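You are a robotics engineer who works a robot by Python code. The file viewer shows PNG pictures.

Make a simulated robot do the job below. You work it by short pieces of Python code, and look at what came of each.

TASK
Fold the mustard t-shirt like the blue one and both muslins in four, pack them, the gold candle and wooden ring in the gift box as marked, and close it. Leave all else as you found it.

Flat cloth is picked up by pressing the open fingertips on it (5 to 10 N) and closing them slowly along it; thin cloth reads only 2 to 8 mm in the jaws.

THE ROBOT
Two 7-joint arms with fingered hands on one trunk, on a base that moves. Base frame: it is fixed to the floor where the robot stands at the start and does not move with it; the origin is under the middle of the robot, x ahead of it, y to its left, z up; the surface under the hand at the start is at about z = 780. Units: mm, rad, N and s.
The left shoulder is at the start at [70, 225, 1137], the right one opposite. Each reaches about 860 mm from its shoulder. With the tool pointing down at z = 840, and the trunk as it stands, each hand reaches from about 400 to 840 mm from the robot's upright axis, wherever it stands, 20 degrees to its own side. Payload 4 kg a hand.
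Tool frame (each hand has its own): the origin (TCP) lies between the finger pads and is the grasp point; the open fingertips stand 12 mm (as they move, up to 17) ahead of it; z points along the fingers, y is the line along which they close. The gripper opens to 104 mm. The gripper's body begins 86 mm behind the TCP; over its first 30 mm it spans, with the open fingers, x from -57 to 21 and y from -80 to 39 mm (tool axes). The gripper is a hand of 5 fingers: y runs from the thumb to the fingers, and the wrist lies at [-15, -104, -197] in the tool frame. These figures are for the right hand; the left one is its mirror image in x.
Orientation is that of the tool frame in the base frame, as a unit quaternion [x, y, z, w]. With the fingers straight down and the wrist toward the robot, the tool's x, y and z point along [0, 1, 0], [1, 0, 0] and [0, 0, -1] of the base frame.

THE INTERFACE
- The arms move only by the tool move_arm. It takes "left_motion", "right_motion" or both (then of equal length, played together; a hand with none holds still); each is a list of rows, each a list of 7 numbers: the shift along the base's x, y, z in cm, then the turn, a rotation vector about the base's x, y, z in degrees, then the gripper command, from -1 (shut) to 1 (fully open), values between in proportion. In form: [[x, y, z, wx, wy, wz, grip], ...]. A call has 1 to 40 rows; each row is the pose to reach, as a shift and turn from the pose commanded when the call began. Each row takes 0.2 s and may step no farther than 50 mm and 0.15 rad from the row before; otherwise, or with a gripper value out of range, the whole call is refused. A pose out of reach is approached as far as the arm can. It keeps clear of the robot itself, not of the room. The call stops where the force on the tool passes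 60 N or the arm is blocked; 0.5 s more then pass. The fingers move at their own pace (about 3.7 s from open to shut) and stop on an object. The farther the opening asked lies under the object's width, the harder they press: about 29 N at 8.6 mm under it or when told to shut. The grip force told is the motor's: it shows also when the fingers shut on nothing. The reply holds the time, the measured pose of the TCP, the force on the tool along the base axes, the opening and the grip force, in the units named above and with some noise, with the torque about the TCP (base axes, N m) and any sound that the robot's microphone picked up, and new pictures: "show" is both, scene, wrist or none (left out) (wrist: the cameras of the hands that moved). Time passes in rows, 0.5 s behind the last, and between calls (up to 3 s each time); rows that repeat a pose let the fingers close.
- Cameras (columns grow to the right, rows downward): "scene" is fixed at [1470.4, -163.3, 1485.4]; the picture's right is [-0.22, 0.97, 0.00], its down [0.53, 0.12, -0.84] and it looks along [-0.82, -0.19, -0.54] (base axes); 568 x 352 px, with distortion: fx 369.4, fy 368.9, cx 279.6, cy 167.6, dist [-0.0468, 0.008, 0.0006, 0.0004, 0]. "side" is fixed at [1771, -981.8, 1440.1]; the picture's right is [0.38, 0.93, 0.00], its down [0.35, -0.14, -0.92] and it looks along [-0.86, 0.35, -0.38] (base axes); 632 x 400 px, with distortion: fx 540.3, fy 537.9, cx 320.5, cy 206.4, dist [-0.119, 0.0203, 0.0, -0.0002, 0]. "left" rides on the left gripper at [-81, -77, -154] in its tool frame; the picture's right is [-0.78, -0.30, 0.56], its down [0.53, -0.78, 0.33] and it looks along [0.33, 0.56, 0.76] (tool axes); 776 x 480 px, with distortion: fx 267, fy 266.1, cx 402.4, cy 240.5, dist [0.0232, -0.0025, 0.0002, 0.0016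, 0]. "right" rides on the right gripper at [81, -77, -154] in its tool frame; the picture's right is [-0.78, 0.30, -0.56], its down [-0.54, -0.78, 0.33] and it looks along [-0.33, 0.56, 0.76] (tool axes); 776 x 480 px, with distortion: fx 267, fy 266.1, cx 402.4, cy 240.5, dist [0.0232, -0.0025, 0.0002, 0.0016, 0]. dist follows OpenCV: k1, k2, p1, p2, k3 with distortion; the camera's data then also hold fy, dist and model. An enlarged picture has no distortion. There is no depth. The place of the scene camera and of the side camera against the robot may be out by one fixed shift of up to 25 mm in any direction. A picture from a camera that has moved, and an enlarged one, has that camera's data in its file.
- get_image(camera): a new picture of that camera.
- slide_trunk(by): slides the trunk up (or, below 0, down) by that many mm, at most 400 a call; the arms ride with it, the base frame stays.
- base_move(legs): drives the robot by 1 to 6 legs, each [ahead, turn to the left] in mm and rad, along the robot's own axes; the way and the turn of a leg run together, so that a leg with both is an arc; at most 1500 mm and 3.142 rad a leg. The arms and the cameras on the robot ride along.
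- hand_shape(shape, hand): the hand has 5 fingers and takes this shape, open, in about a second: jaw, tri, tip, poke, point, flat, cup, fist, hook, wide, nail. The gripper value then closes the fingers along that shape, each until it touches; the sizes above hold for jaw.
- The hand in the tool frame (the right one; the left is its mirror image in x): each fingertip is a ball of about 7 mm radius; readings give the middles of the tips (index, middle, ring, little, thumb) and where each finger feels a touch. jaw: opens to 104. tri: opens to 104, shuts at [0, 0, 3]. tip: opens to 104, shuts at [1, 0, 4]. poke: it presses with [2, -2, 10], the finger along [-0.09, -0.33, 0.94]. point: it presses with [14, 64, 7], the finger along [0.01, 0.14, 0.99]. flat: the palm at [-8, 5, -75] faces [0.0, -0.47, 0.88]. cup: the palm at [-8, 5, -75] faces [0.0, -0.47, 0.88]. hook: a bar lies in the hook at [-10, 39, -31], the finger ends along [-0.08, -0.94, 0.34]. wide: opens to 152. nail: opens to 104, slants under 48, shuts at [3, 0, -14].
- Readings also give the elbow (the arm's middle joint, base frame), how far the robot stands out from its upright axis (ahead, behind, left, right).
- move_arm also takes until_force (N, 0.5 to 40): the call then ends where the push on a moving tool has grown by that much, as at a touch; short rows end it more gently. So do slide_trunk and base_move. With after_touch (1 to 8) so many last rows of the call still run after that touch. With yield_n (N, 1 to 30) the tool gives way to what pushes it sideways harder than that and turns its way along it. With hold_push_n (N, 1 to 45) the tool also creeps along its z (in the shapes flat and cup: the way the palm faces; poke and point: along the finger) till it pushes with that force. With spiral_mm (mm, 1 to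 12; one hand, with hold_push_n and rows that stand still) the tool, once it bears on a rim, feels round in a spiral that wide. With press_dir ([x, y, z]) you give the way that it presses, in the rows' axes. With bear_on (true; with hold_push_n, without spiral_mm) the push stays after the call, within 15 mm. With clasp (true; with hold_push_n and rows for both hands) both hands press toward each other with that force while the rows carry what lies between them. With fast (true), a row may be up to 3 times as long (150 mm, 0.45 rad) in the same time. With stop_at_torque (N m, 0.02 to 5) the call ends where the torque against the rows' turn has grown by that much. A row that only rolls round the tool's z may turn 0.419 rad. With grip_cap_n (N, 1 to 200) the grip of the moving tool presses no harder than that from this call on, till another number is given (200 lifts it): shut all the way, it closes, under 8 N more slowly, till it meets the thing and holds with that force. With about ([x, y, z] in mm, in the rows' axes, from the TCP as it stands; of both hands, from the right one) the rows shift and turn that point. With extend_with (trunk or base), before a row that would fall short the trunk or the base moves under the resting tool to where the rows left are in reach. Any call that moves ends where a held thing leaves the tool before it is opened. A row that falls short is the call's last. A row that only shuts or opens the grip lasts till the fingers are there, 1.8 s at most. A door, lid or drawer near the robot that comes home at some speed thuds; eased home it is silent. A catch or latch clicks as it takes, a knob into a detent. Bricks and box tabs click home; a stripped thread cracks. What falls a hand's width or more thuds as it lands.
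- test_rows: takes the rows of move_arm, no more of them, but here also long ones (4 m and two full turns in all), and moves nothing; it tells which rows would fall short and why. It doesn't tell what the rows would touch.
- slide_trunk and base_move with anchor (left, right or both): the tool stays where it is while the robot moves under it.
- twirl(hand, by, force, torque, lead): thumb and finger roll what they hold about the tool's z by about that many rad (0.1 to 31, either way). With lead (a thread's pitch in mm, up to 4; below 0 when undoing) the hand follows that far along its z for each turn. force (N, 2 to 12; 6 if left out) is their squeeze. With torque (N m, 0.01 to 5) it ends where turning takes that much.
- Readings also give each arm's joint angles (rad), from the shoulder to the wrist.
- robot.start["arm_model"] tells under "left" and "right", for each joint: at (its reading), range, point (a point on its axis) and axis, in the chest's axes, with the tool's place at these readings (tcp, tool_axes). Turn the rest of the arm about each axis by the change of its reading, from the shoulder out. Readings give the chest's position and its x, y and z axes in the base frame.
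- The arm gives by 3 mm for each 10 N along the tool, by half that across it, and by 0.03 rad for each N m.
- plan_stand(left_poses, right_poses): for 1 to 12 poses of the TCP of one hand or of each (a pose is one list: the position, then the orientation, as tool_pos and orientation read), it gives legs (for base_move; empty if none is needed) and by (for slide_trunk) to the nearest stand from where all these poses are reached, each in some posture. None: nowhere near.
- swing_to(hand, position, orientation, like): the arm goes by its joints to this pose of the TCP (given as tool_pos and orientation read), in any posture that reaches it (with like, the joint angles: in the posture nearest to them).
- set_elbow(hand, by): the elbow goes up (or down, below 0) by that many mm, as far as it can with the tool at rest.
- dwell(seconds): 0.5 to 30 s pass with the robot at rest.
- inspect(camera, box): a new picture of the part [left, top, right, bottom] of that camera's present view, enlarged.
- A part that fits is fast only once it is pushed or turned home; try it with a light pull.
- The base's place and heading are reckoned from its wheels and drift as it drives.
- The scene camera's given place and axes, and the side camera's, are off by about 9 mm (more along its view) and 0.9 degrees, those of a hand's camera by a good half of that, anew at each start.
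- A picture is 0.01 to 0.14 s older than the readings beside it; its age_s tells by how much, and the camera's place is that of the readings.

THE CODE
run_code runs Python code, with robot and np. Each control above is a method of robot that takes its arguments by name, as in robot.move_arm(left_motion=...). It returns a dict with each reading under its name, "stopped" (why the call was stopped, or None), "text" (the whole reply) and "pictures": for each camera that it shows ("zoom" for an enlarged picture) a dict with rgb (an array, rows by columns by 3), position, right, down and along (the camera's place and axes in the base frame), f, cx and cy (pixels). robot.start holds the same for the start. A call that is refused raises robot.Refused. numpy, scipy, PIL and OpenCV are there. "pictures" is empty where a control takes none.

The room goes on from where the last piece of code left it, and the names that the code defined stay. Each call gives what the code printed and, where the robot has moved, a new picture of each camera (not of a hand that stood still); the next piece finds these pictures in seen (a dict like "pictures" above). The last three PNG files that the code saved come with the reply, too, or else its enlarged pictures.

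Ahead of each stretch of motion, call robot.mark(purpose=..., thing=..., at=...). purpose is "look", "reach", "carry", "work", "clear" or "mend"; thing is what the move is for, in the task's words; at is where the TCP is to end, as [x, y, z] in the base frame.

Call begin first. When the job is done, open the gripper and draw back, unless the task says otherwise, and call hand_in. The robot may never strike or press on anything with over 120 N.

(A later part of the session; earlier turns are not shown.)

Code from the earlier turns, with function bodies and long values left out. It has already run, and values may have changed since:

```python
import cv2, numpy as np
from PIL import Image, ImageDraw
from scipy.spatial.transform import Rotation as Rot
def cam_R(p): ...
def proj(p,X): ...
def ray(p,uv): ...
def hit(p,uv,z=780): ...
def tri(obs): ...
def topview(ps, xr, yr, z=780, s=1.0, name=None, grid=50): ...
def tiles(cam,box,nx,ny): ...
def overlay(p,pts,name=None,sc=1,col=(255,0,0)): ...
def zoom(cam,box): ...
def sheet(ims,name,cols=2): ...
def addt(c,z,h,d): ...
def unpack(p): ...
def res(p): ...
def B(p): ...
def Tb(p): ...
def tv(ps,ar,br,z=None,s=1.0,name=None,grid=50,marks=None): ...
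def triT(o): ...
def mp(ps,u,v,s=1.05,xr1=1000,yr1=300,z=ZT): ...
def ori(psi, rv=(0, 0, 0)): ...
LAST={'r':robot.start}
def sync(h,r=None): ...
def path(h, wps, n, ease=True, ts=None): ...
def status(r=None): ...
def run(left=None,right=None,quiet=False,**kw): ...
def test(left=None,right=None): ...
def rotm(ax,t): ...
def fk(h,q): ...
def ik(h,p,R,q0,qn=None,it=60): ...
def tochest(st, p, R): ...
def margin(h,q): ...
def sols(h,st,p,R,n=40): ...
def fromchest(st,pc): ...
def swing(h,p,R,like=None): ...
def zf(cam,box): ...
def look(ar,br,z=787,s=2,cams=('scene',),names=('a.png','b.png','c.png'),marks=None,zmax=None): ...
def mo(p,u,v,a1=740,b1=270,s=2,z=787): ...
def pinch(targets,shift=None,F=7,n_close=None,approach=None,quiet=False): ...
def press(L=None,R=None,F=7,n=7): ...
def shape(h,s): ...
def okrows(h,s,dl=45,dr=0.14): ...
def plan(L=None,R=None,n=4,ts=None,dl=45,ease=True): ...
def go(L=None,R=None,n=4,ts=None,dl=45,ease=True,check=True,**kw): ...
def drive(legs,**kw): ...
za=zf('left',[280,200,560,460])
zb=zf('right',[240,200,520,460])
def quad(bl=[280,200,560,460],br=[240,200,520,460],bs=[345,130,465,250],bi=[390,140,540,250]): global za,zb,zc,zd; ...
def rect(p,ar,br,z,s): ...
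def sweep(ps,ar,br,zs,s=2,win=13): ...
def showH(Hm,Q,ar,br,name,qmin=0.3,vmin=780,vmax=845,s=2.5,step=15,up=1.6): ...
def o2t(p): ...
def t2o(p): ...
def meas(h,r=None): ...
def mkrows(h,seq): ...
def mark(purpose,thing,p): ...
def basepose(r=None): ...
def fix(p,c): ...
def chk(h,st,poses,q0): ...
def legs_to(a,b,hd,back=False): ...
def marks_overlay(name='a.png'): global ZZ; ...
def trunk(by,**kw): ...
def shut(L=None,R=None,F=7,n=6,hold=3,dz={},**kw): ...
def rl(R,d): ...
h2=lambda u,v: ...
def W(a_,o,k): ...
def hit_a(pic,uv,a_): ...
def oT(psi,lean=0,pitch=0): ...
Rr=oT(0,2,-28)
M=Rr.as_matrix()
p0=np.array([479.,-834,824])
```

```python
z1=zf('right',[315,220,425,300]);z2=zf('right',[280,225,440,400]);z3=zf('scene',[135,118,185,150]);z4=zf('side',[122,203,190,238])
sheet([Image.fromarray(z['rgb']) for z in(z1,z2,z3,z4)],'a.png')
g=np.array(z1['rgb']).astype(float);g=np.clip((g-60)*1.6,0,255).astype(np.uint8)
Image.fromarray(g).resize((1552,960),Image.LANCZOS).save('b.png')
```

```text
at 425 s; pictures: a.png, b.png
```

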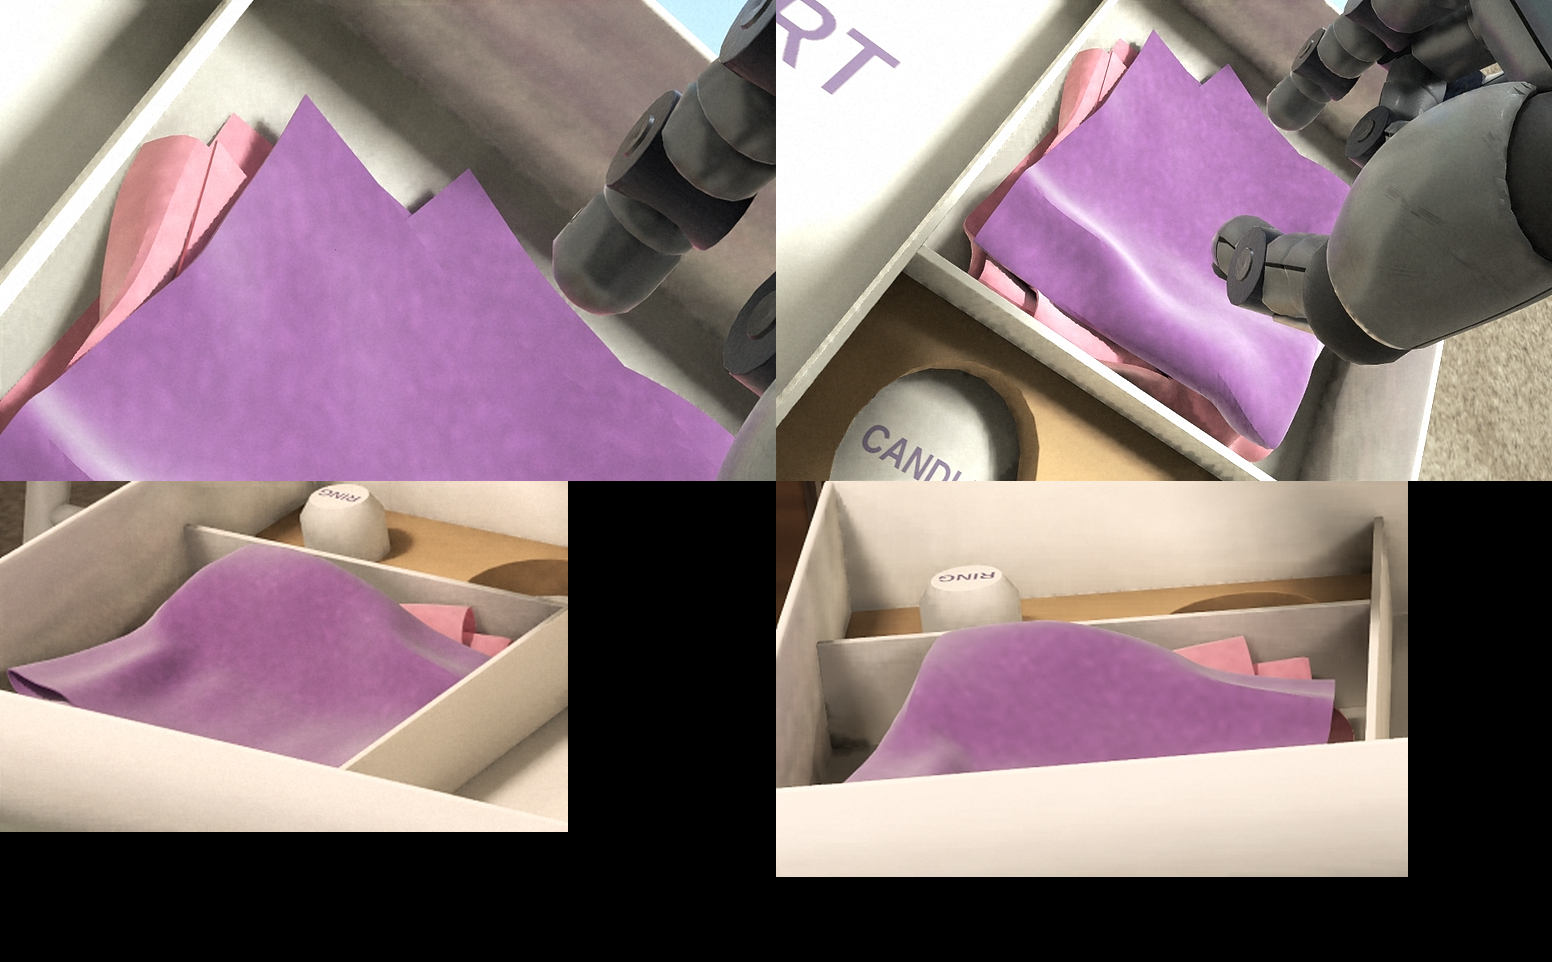

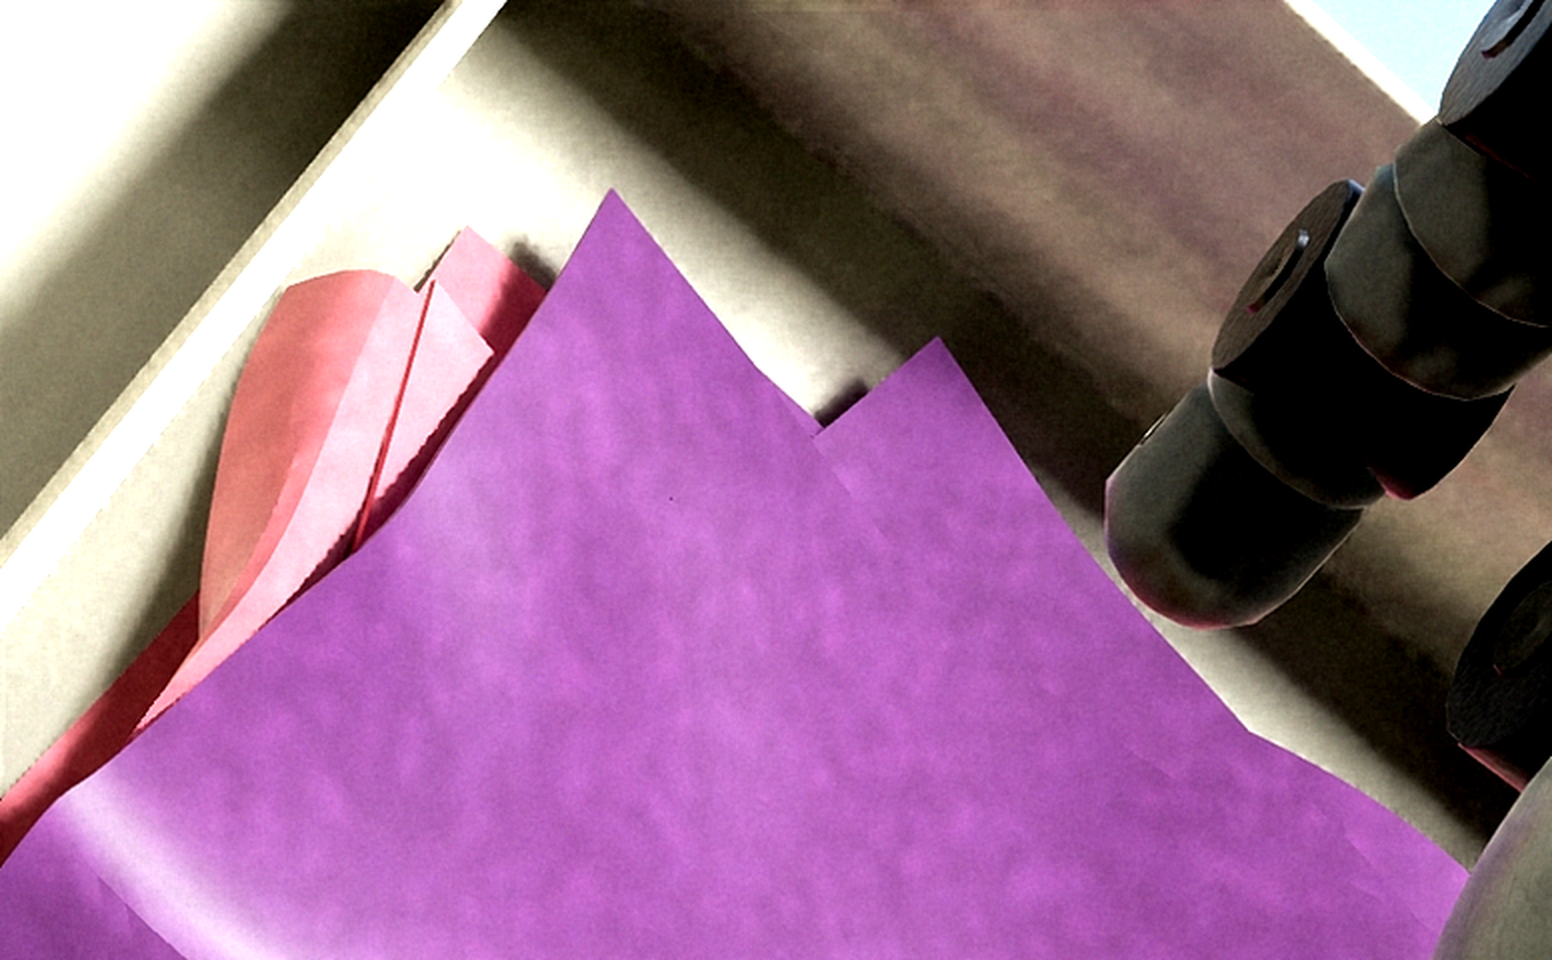

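```python
z3=zf('scene',[350,178,436,242]);z4=zf('side',[432,192,520,246]);z1=zf('scene',[286,205,376,275]);z2=zf('side',[410,225,505,280])
sheet([Image.fromarray(z['rgb']).resize((776,480),Image.LANCZOS) for z in(z3,z4,z1,z2)],'a.png')
tv([z3],(470,720),(-40,200),z=800,s=3,name='b.png')
tv([z4],(470,720),(-40,200),z=800,s=3,name='c.png')
```

```text
at 425 s; pictures: a.png, b.png, c.png
```

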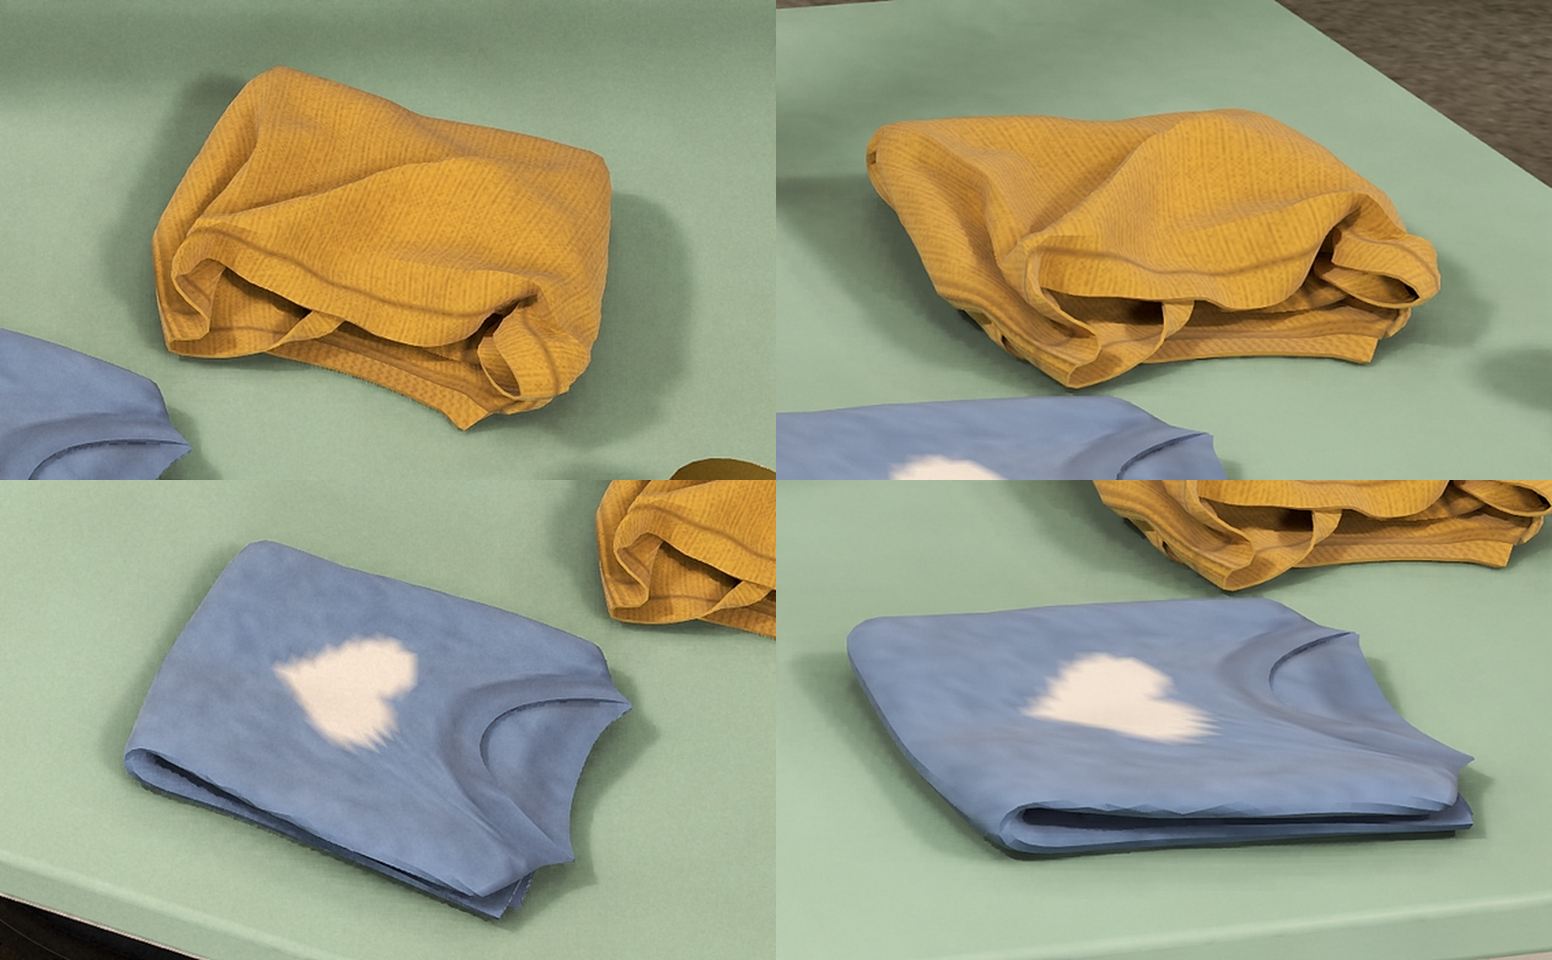

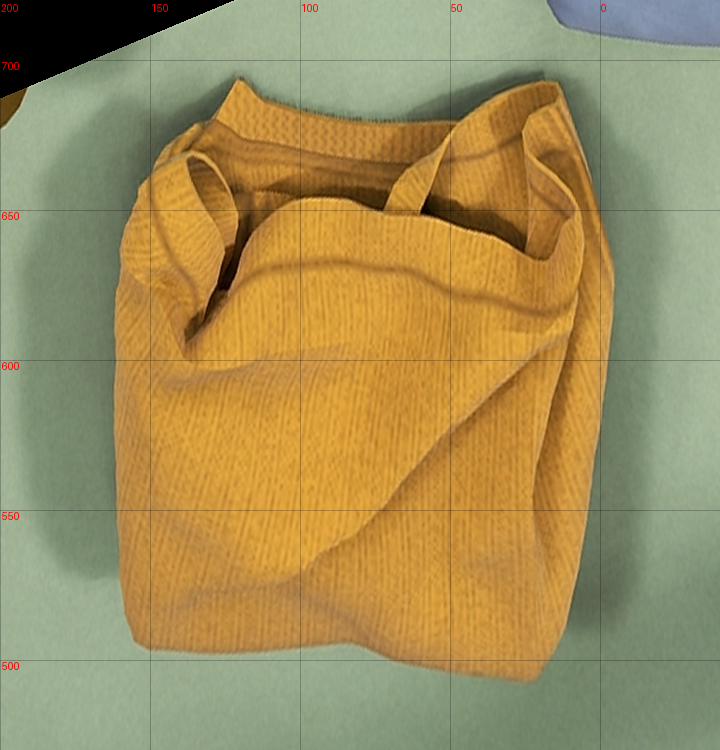

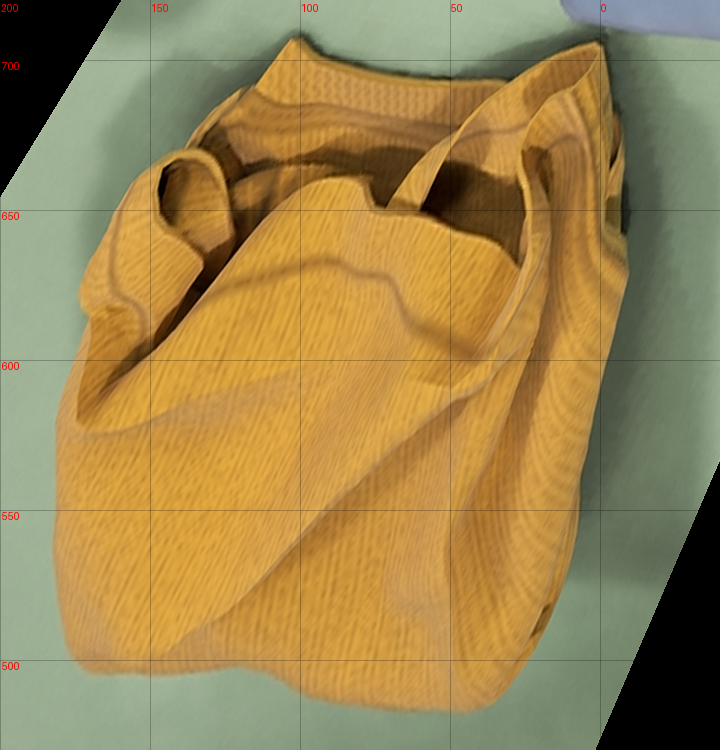

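```python
def oS(h,psi=38,lean=8,pitch=-20): return oT(psi,lean,pitch) if h=='right' else oT(-psi,-lean,pitch)
print(np.round(oS('left').as_matrix(),2));print(np.round(oS('right').as_matrix(),2))
qn=[1.0,0.6,-1.1,1.6,1.4,-1.1,0.3]
def rep(h,st,poses):
    q=np.array(qn);o=[]
    for p,R in poses:
        pc,Rc=tochest(st,p,R);q,e,Ps=ik(h,pc,Rc,q,qn=np.array(qn))
        el=Rot.from_euler('z',st[2],degrees=True).apply(Ps[3])+[st[0],st[1],st[3]]
        o.append(f"e{e:.0f} m{margin(h,q).min():.2f}(j{margin(h,q).argmin()+1}) el{np.round(el).astype(int).tolist()}")
    print(' ',h,o)
for hd in (20,30,40):
    st=(103,-308,hd,1137);print('pick',hd)
    rep('right',st,[((520,40,798),oS('right')),((540,40,1010),oS('right',pitch=0))])
    rep('left',st,[((528,140,798),oS('left')),((545,140,1010),oS('left',pitch=0))])
for hd in (-30,-40,-50):
    st=(103,-308,hd,1137);print('box',hd)
    rep('right',st,[((310,-686,1010),oS('right',30,8,0)),((330,-686,965),oS('right',30,8,10)),((545,-686,850),oS('right',30,8,20))])
    rep('left',st,[((310,-584,1010),oS('left',45,8,0)),((330,-584,965),oS('left',45,8,10)),((545,-584,850),oS('left',45,8,20))])
```

```text
[[ 0.65  0.74  0.18]
 [ 0.75 -0.58 -0.32]
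 [-0.13  0.34 -0.93]]
[[-0.65  0.74  0.18]
 [ 0.75  0.58  0.32]
 [ 0.13  0.34 -0.93]]
pick 20
  right ['e0 m0.40(j2) el[452, -400, 897]', 'e0 m0.34(j2) el[539, -347, 1104]']
  left ['e0 m0.93(j6) el[123, 203, 956]', 'e0 m0.50(j6) el[204, 233, 1079]']
pick 30
  right ['e0 m0.58(j2) el[484, -393, 891]', 'e0 m0.40(j6) el[574, -333, 1091]']
  left ['e0 m0.86(j6) el[128, 183, 949]', 'e0 m0.48(j6) el[203, 211, 1085]']
pick 40
  right ['e0 m0.63(j4) el[514, -384, 890]', 'e0 m0.30(j6) el[604, -316, 1080]']
  left ['e0 m0.78(j2) el[138, 156, 956]', 'e0 m0.46(j6) el[202, 177, 1100]']
box -30
  right ['e0 m0.26(j4) el[-46, -853, 1115]', 'e0 m0.32(j4) el[12, -862, 1086]', 'e0 m0.59(j6) el[234, -796, 1042]']
  left ['e0 m0.00(j6) el[527, -357, 1088]', 'e0 m0.09(j6) el[537, -331, 1051]', 'e0 m0.53(j6) el[576, -225, 1020]']
box -40
  right ['e0 m0.38(j4) el[-31, -846, 1072]', 'e0 m0.46(j4) el[15, -848, 1065]', 'e0 m0.58(j2) el[229, -759, 1049]']
  left ['e0 m0.00(j6) el[553, -394, 1120]', 'e0 m0.00(j6) el[557, -368, 1043]', 'e0 m0.50(j6) el[605, -230, 1015]']
box -50
  right ['e0 m0.53(j4) el[-30, -828, 1061]', 'e0 m0.50(j6) el[10, -826, 1061]', 'e0 m0.25(j2) el[230, -704, 1063]']
  left ['e0 m0.00(j6) el[569, -435, 1151]', 'e0 m0.00(j6) el[583, -404, 1064]', 'e0 m0.50(j6) el[629, -234, 1020]']
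at 425 s; pictures: none, as the robot has not moved
```

```python
Z=lambda d:Rot.from_euler('z',d,degrees=True)
for hd in (-30,-40,-50,-60):
    st=(103,-308,hd,1137);print('box2',hd)
    rep('right',st,[((427,-470,1000),Z(-90)*oS('right',38,8,0)),((427,-540,950),Z(-90)*oS('right',38,8,10)),((427,-725,850),Z(-90)*oS('right',38,8,20))])
    rep('left',st,[((529,-470,1000),Z(-90)*oS('left',38,8,0)),((529,-540,950),Z(-90)*oS('left',38,8,10)),((529,-725,850),Z(-90)*oS('left',38,8,20))])
for hd in (-25,-35):
  for ps in (70,90):
    st=(103,-308,hd,1137);print('box1',hd,ps)
    rep('left',st,[((320,-584,1010),oS('left',ps,8,0)),((340,-584,965),oS('left',ps,8,0)),((545,-584,850),oS('left',ps-20,8,15))])
```

```text
box2 -30
  right ['e0 m0.00(j6) el[319, -724, 1188]', 'e1 m0.00(j6) el[251, -792, 1070]', 'e0 m0.44(j6) el[91, -844, 1020]']
  left ['e0 m0.41(j6) el[595, -139, 1052]', 'e0 m0.42(j6) el[590, -217, 1060]', 'e35 m0.02(j2) el[462, -416, 1086]']
box2 -40
  right ['e0 m0.00(j6) el[279, -719, 1164]', 'e1 m0.00(j6) el[217, -770, 1050]', 'e0 m0.42(j6) el[84, -821, 1009]']
  left ['e0 m0.45(j6) el[618, -136, 1054]', 'e0 m0.44(j6) el[619, -219, 1056]', 'e0 m0.31(j2) el[515, -423, 1066]']
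box2 -50
  right ['e1 m0.00(j6) el[239, -706, 1136]', 'e0 m0.00(j6) el[184, -740, 1030]', 'e0 m0.45(j6) el[76, -795, 1012]']
  left ['e0 m0.47(j4) el[633, -126, 1077]', 'e0 m0.48(j6) el[642, -220, 1059]', 'e0 m0.53(j6) el[570, -416, 1050]']
box2 -60
  right ['e2 m0.00(j6) el[203, -684, 1106]', 'e0 m0.10(j6) el[151, -719, 1042]', 'e0 m0.50(j6) el[69, -764, 1021]']
  left ['e0 m0.36(j4) el[628, -108, 1141]', 'e0 m0.49(j4) el[656, -215, 1081]', 'e0 m0.54(j6) el[606, -417, 1043]']
box1 -25 70
  left ['e0 m0.36(j6) el[545, -293, 1078]', 'e0 m0.40(j4) el[544, -270, 1032]', 'e0 m0.61(j6) el[559, -211, 1017]']
box1 -25 90
  left ['e0 m0.46(j2) el[557, -271, 1081]', 'e0 m0.47(j4) el[556, -250, 1043]', 'e0 m0.63(j2) el[563, -213, 1027]']
box1 -35 70
  left ['e0 m0.27(j6) el[568, -329, 1074]', 'e0 m0.27(j4) el[568, -302, 1026]', 'e0 m0.57(j6) el[590, -215, 1009]']
box1 -35 90
  left ['e0 m0.33(j4) el[583, -302, 1076]', 'e0 m0.33(j4) el[583, -277, 1036]', 'e0 m0.67(j6) el[594, -215, 1021]']
at 425 s; pictures: none, as the robot has not moved
```

```python
mark('reach','mustard t-shirt',(515,35,860))
r=drive([[0,np.radians(27.5)]])
oSL=oS('left',52,8,-18);oSR=oS('right',36,8,-18)
a=plan([((480,20,900),oS('left',48,4,-8),44),((500,120,890),oS('left',50,6,-14),52),((512,160,865),oSL,56)],
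       [((600,-420,930),oT(36,0,-8),34),((520,-130,915),oS('right',36,6,-14),48),((500,15,865),oSR,56)],n=18,ts=[1.8,4.2,6])
t=test(**a)
if 'every row is in reach' in t['text']:
    r=run(**a)
    quad(bl=[280,130,620,420],br=[180,130,520,420],bs=[340,160,440,242],bi=[425,175,525,246])
```

```text
t 426.5 stopped: None
left [477.8 -34.7 884.5] y [ 0.73 -0.68  0.05] z [ 0.12  0.06 -0.99] F [ 0.3 -0.4 -0.2] open 36.8 grip 0.1 err [0. 0. 0.] elb [ 156.  241. 1099.]
right [ 657.7 -573.9  904.5] y [0.81 0.57 0.14] z [ 0.11  0.08 -0.99] F [-1.   1.9  0. ] open 26.4 grip 0.1 err [0. 0. 0.] elb [ 329. -773. 1261.]
base [ 102.6 -306.8   27.  1136.1]
right hand would fall short: row 9, 10, 11, 12, 13, 14, 15, 16, 17, 18, 19, 20, 21, 22, 23 (row 9: joint 2, 4 at its end (1 is at the shoulder); short by 32.0 mm and 0.017 rad; another posture of the arm reaches the last pose; with extend_with the robot looks for a place from which the rows are in reach)
left fingertips at the last pose, as now bent (base frame): [[543.0, 50.0, 869.0], [537.0, 95.0, 907.0], [549.0, 108.0, 912.0], [558.0, 116.0, 916.0], [520.0, 93.0, 854.0]]
right fingertips at the last pose, as now bent (base frame): [[513.0, -59.0, 868.0], [486.0, -89.0, 907.0], [490.0, -107.0, 912.0], [493.0, -120.0, 916.0], [477.0, -77.0, 856.0]]
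at 427 s; pictures: scene, right, left, side
```

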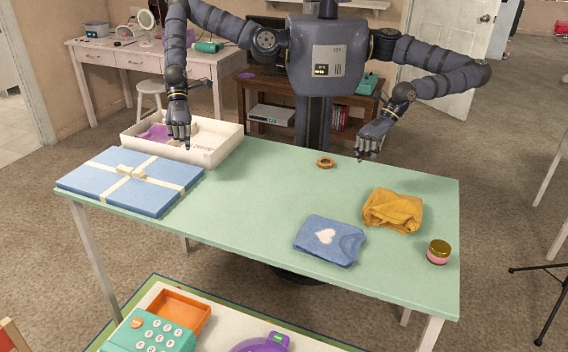

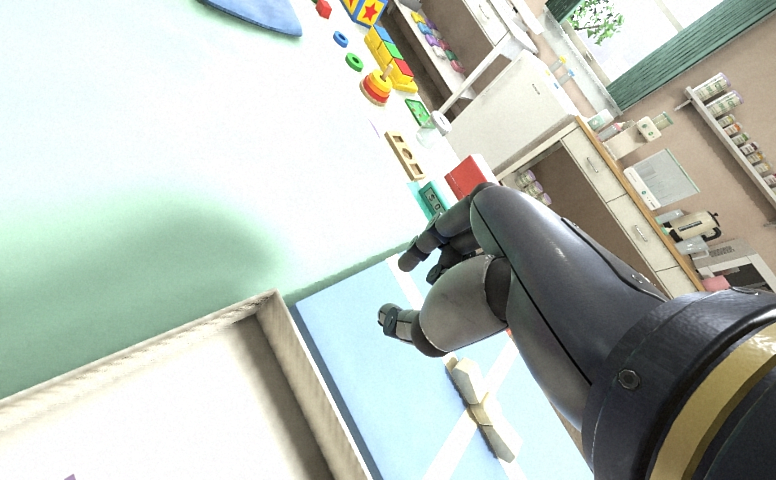

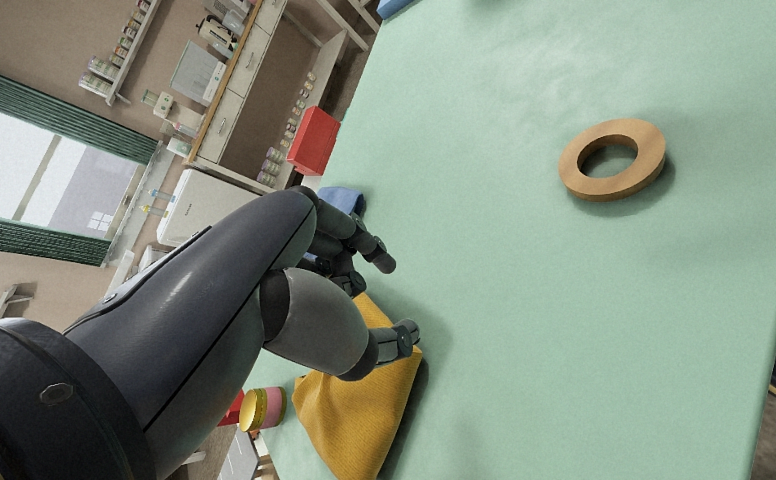

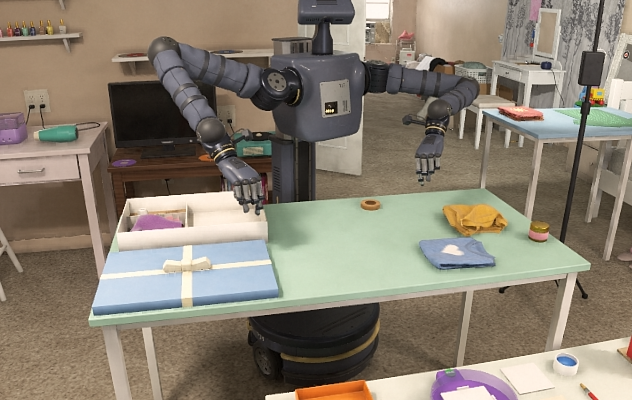

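```python
a=plan([((480,20,900),oS('left',48,4,-8),44),((500,120,890),oS('left',50,6,-14),52),((512,160,865),oSL,56)],
       [((700,-400,925),oT(45,0,-8),34),((620,-130,915),oS('right',48,6,-12),48),((500,15,865),oSR,56)],n=18,ts=[1.8,4.2,6])
t=test(**a)
if 'every row is in reach' in t['text']:
    r=run(**a)
    quad(bl=[280,130,620,420],br=[180,130,520,420],bs=[340,160,440,242],bi=[425,175,525,246])
```

```text
right hand would fall short: row 11, 12, 13, 14, 15, 16, 17, 18, 19, 20, 21 (row 11: joint 2, 5 at its end (1 is at the shoulder); short by 35.0 mm and 0.0 rad; another posture of the arm reaches the last pose; with extend_with the robot looks for a place from which the rows are in reach)
left fingertips at the last pose, as now bent (base frame): [[543.0, 50.0, 869.0], [537.0, 95.0, 907.0], [549.0, 108.0, 912.0], [558.0, 116.0, 916.0], [520.0, 93.0, 854.0]]
right fingertips at the last pose, as now bent (base frame): [[513.0, -59.0, 868.0], [486.0, -89.0, 907.0], [490.0, -107.0, 912.0], [493.0, -120.0, 916.0], [477.0, -77.0, 856.0]]
at 427 s; pictures: scene, side
```

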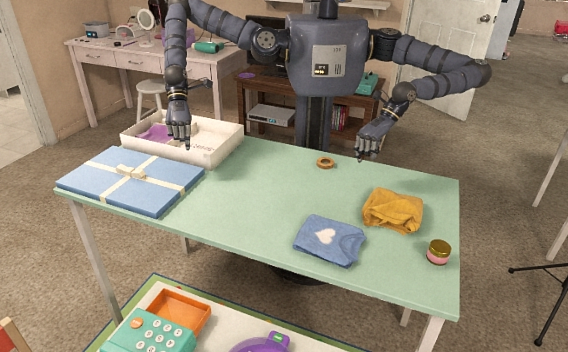

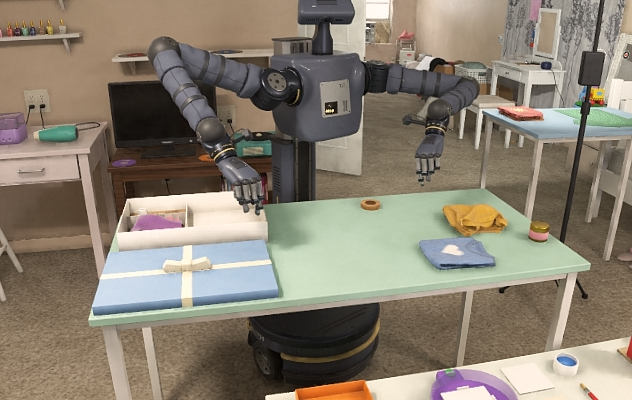

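```python
q0=np.array(LAST['r']['right_joint angles']);print(q0)
st=basepose()
pc,Rc=tochest(st,(500,15,865),oSR);q,e,Ps=ik('right',pc,Rc,qn,qn=np.array(qn));print(np.round(q,2),e)
# joint-space line between the two
Rb=Rot.from_euler('z',st[2],degrees=True);c=np.array([st[0],st[1],st[3]])
for s in np.linspace(0,1,9):
    pp,RR,Ps,As=fk('right',q0+(q-q0)*s)
    print(np.round(Rb.apply(pp)+c),np.round(Rb.apply(Ps[3])+c),np.round(Rb.apply(RR[:,2]),2))
# other row paths
for wp in ([((720,-430,905),oT(60,15,-10),34),((640,-140,905),oS('right',60,12,-12),48),((500,15,865),oSR,56)],
           [((640,-430,900),oT(70,20,-15),34),((580,-160,900),oS('right',62,14,-15),48),((500,15,865),oSR,56)],
           [((740,-430,905),oT(30,10,-25),34),((660,-140,905),oS('right',40,10,-22),48),((500,15,865),oSR,56)]):
    a=plan(R=wp,n=18,ts=[1.8,4.2,6]);t=robot.test_rows(right_motion=mkrows('right',a['right']));print(t['text'].split('\n')[0][:220])
```

```text
[ 0.621  2.089 -1.173  2.105  2.046 -0.188 -0.375]
[ 0.84  0.15 -1.26  1.91  0.02 -1.51  1.25] 0.40859436147546924
[ 659. -575.  905.] [ 330. -775. 1261.] [ 0.12  0.08 -0.99]
[ 635. -508.  843.] [ 380. -780. 1198.] [-0.07  0.11 -0.99]
[ 611. -443.  794.] [ 426. -765. 1135.] [-0.2   0.07 -0.98]
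[ 592. -378.  758.] [ 466. -732. 1074.] [-0.25  0.01 -0.97]
[ 579. -307.  736.] [ 498. -682. 1021.] [-0.23 -0.05 -0.97]
[ 569. -229.  733.] [ 519. -618.  977.] [-0.15 -0.06 -0.99]
[ 556. -144.  752.] [ 527. -545.  945.] [-0.05 -0.   -1.  ]
[534. -60. 797.] [ 522. -467.  926.] [ 0.06  0.12 -0.99]
[500.  15. 865.] [ 503. -389.  921.] [ 0.17  0.29 -0.94]
every row is in reach
every row is in reach
right hand would fall short: row 14, 15, 16, 17, 18, 19, 20, 21, 22, 23 (row 14: joint 2, 5 at its end (1 is at the shoulder); short by 23.0 mm and 0.017 rad; another posture of the arm reaches the last pose; with extend
at 427 s; pictures: scene, side
```

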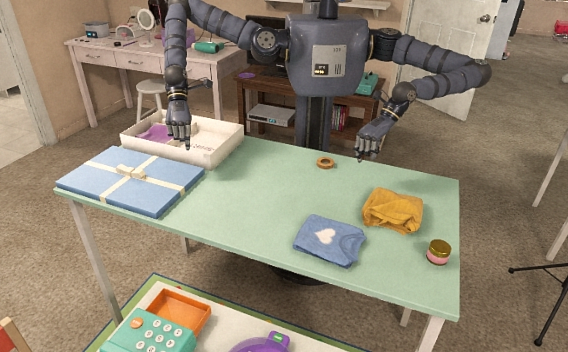

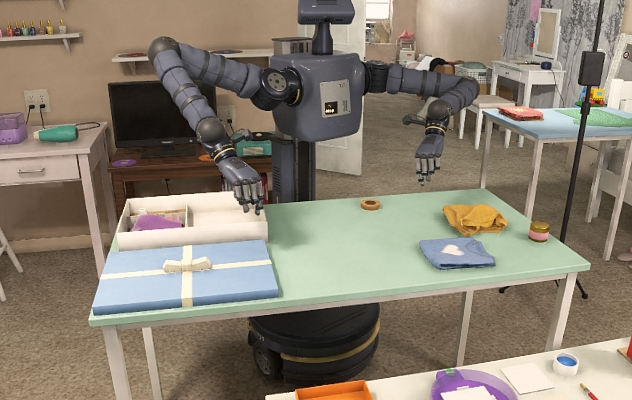

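```python
r=go([((480,20,900),oS('left',48,4,-8),44),((500,120,890),oS('left',50,6,-14),52),((512,160,865),oSL,56)],
     [((640,-430,905),oT(70,20,-15),34),((580,-160,905),oS('right',62,14,-15),48),((500,15,865),oSR,56)],n=20,ts=[1.8,4.2,6])
quad(bl=[280,130,620,420],br=[180,130,520,420],bs=[340,160,440,242],bi=[425,175,525,246])
print(r['right_joint angles'],r['left_joint angles'])
```

```text
t 431.1 stopped: None
left [512.1 160.6 864.3] y [ 0.59 -0.75  0.31] z [ 0.08 -0.33 -0.94] F [ 0.6 -0.3 -0.5] open 55.0 grip 0.1 err [ 0.1  0.6 -0.7] elb [ 149.  235. 1054.]
right [499.8  15.5 865.5] y [0.77 0.56 0.31] z [ 0.17  0.29 -0.94] F [-0.   1.3 -0.6] open 54.2 grip 0.0 err [-0.2  0.5  0.5] elb [ 535. -385.  966.]
[1.018, 0.192, -1.424, 1.913, 0.127, -1.494, 1.433] [1.189, 0.846, -1.288, 1.152, 2.321, -1.23, -1.304]
at 431 s; pictures: scene, right, left, side, a.png
```

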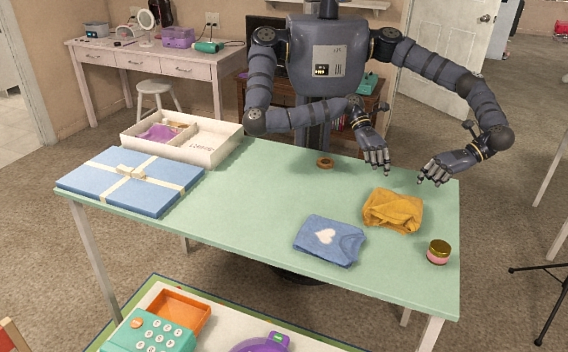

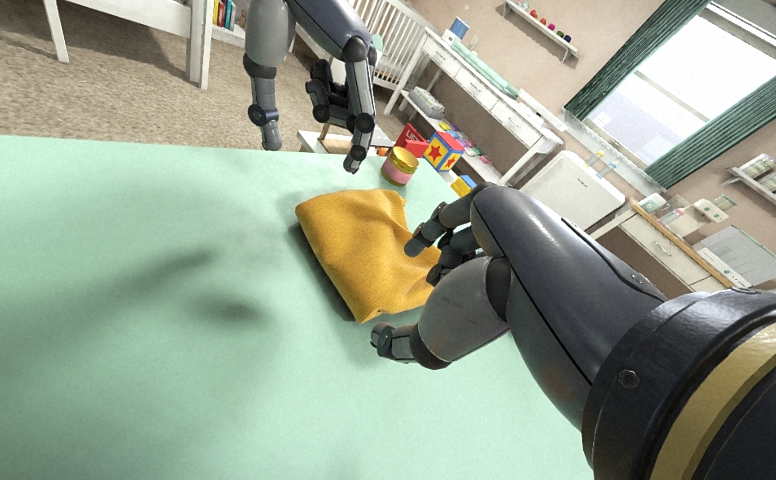

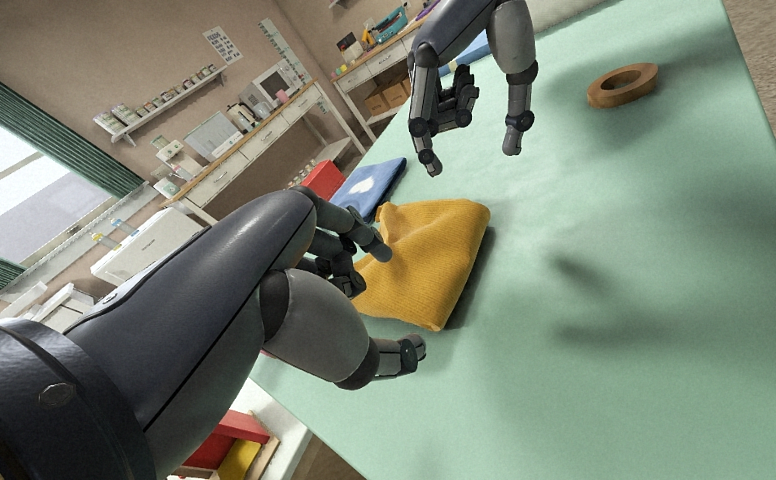

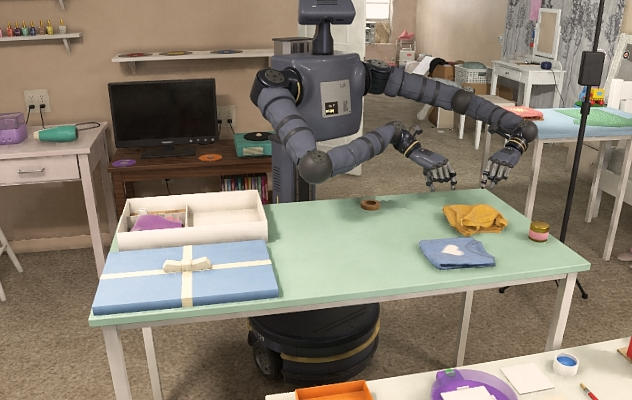

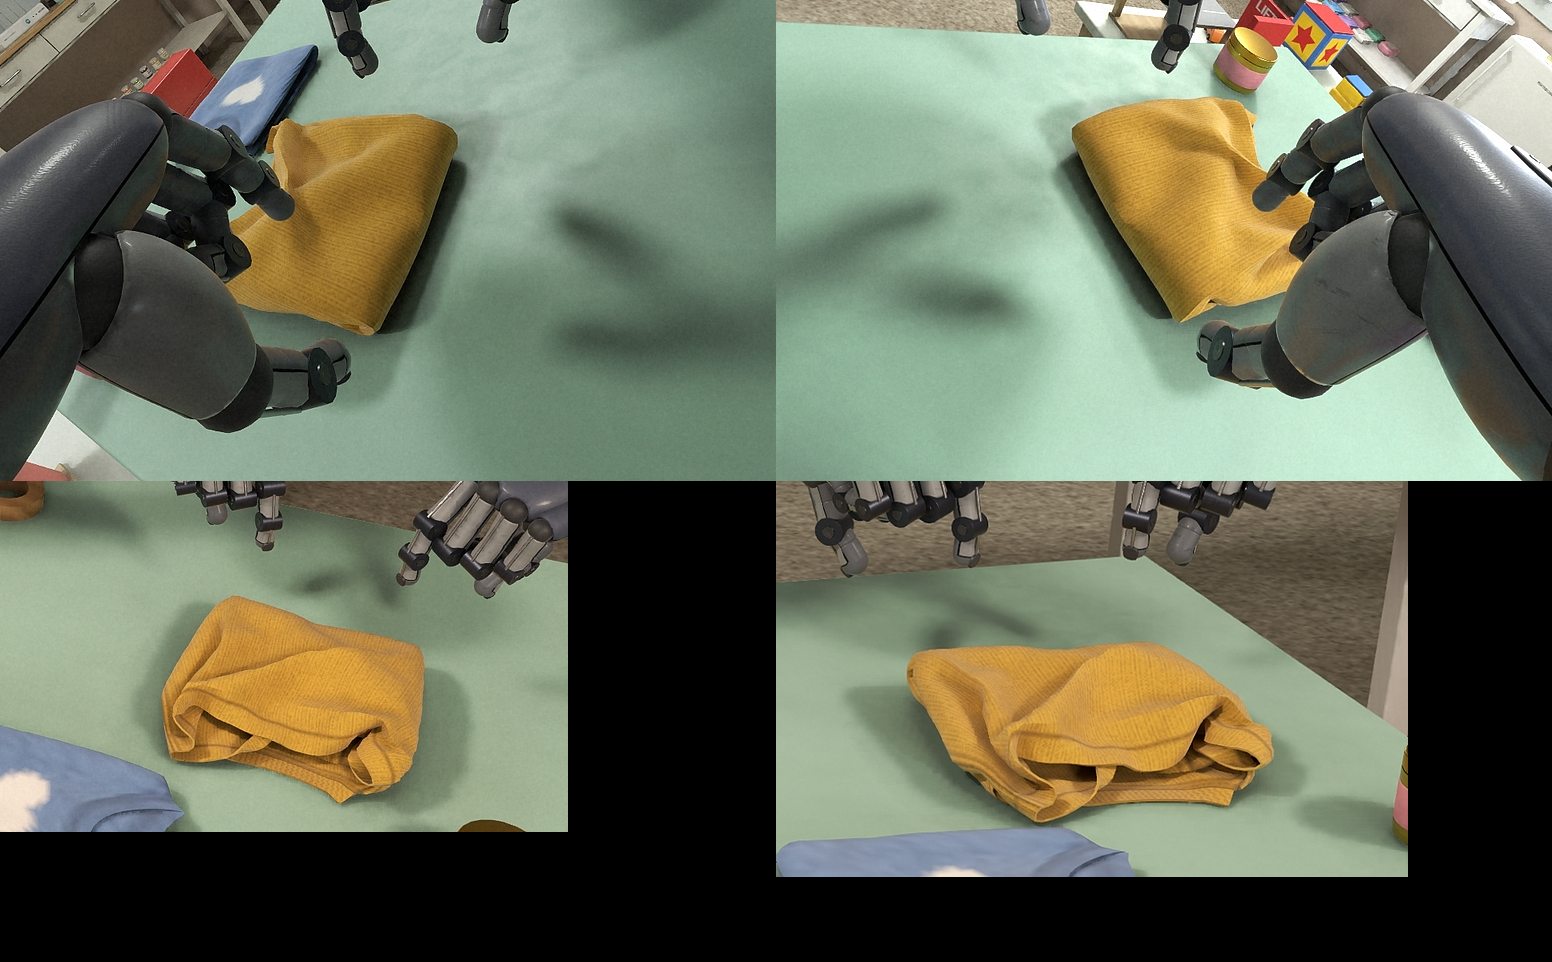

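```python
z1=zf('left',[370,180,520,345]);z2=zf('right',[275,175,445,335])
Image.fromarray(z1['rgb']).resize((1552,960),Image.LANCZOS).save('a.png')
Image.fromarray(z2['rgb']).resize((1552,960),Image.LANCZOS).save('b.png')
print('Rcorner',triT([(za,(457,137)),(zb,(1182-776,321))]))
print('Lcorner',triT([(za,(372,334)),(zb,(1073-776,130))]))
CANDLE_R=zf('right',[370,135,430,195])
```

```text
Rcorner (array([506.1,  18. , 793.8]), [array([-0.6, -0.2]), array([-0.6,  0.4])])
Lcorner (array([514.5, 155. , 794.6]), [array([-1. , -0.6]), array([-0.9,  0.4])])
at 431 s; pictures: a.png, b.png
```

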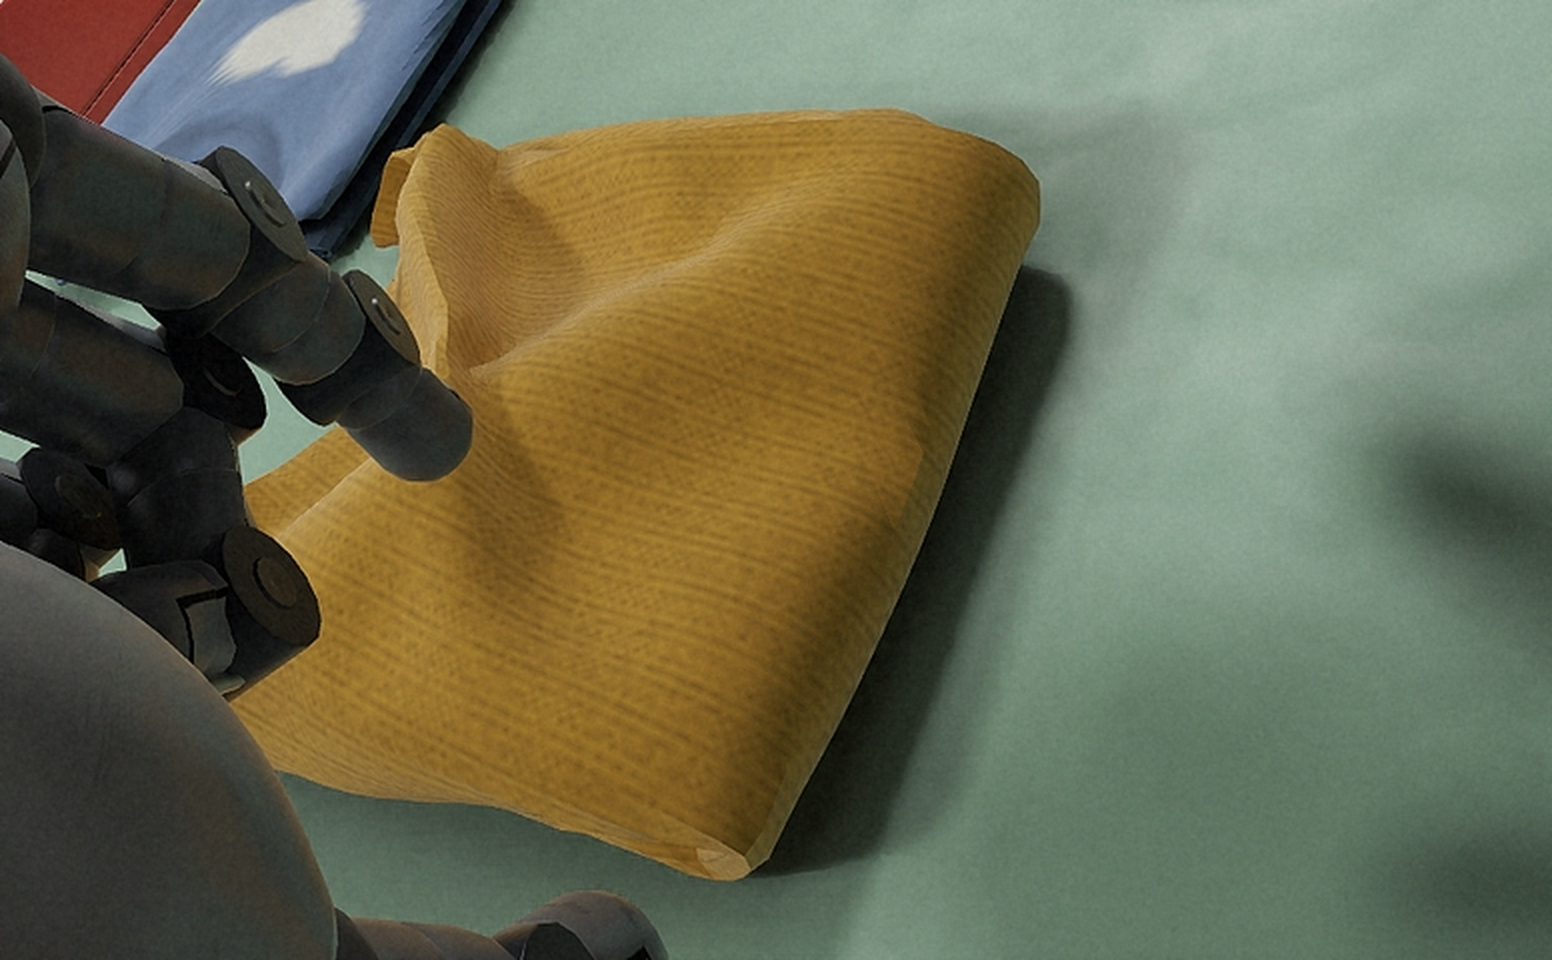

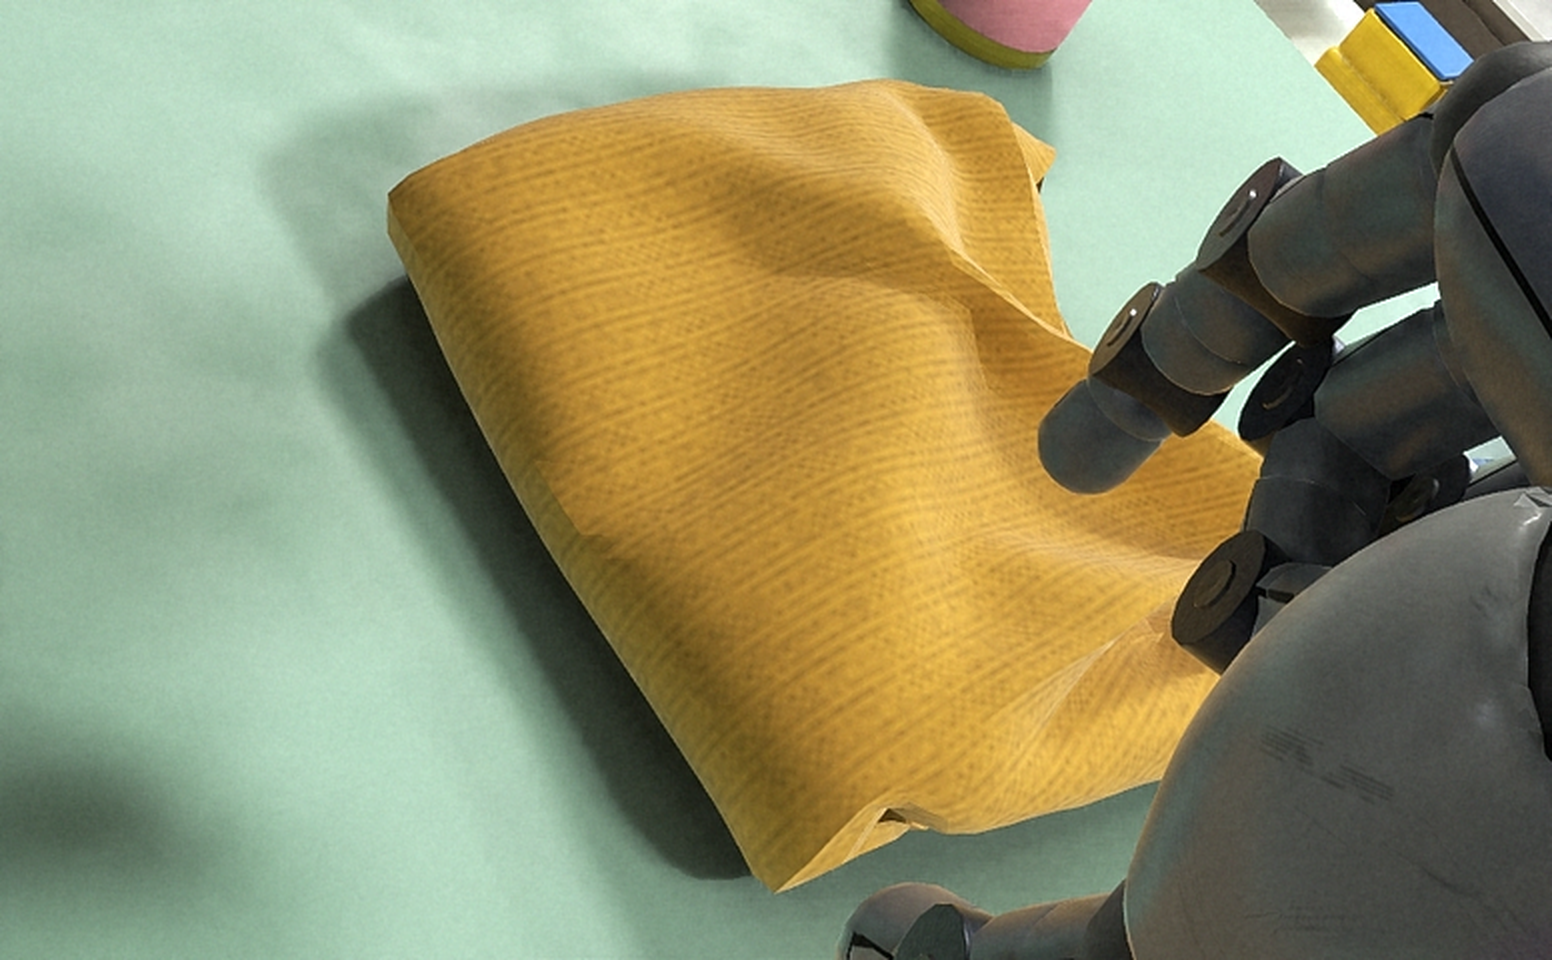

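```python
def hd_(R): y=R.as_matrix()[:,1].copy();y[2]=0;return y/np.linalg.norm(y)
dL=hd_(oSL);dR=hd_(oSR)
TL=np.array([536.,138,797.5]);TR=np.array([529.,33,797.5])
mark('reach','mustard t-shirt',TR)
r=go([(TL-dL*14+[0,0,32],oSL,56),(TL-dL*8+[0,0,6.5],oSL,56)],[(TR-dR*14+[0,0,32],oSR,56),(TR-dR*8+[0,0,6.5],oSR,56)],n=7)
quad(bl=[320,170,540,390],br=[260,170,480,390],bs=[345,165,440,242],bi=[425,180,520,246])
```

```text
t 433.1 stopped: None
left [531.4 144.2 803.8] y [ 0.59 -0.75  0.31] z [ 0.08 -0.33 -0.94] F [-0.8 -0.2 -0.5] open 55.0 grip 0.0 err [ 0.3 -0.1 -0.2] elb [ 175.  218. 1028.]
right [522.9  28.6 804.2] y [0.77 0.56 0.31] z [ 0.17  0.29 -0.94] F [-0.8  1.5  2.3] open 54.2 grip 0.1 err [0.3 0.3 0.2] elb [ 524. -391.  947.]
at 433 s; pictures: scene, right, left, side, a.png
```

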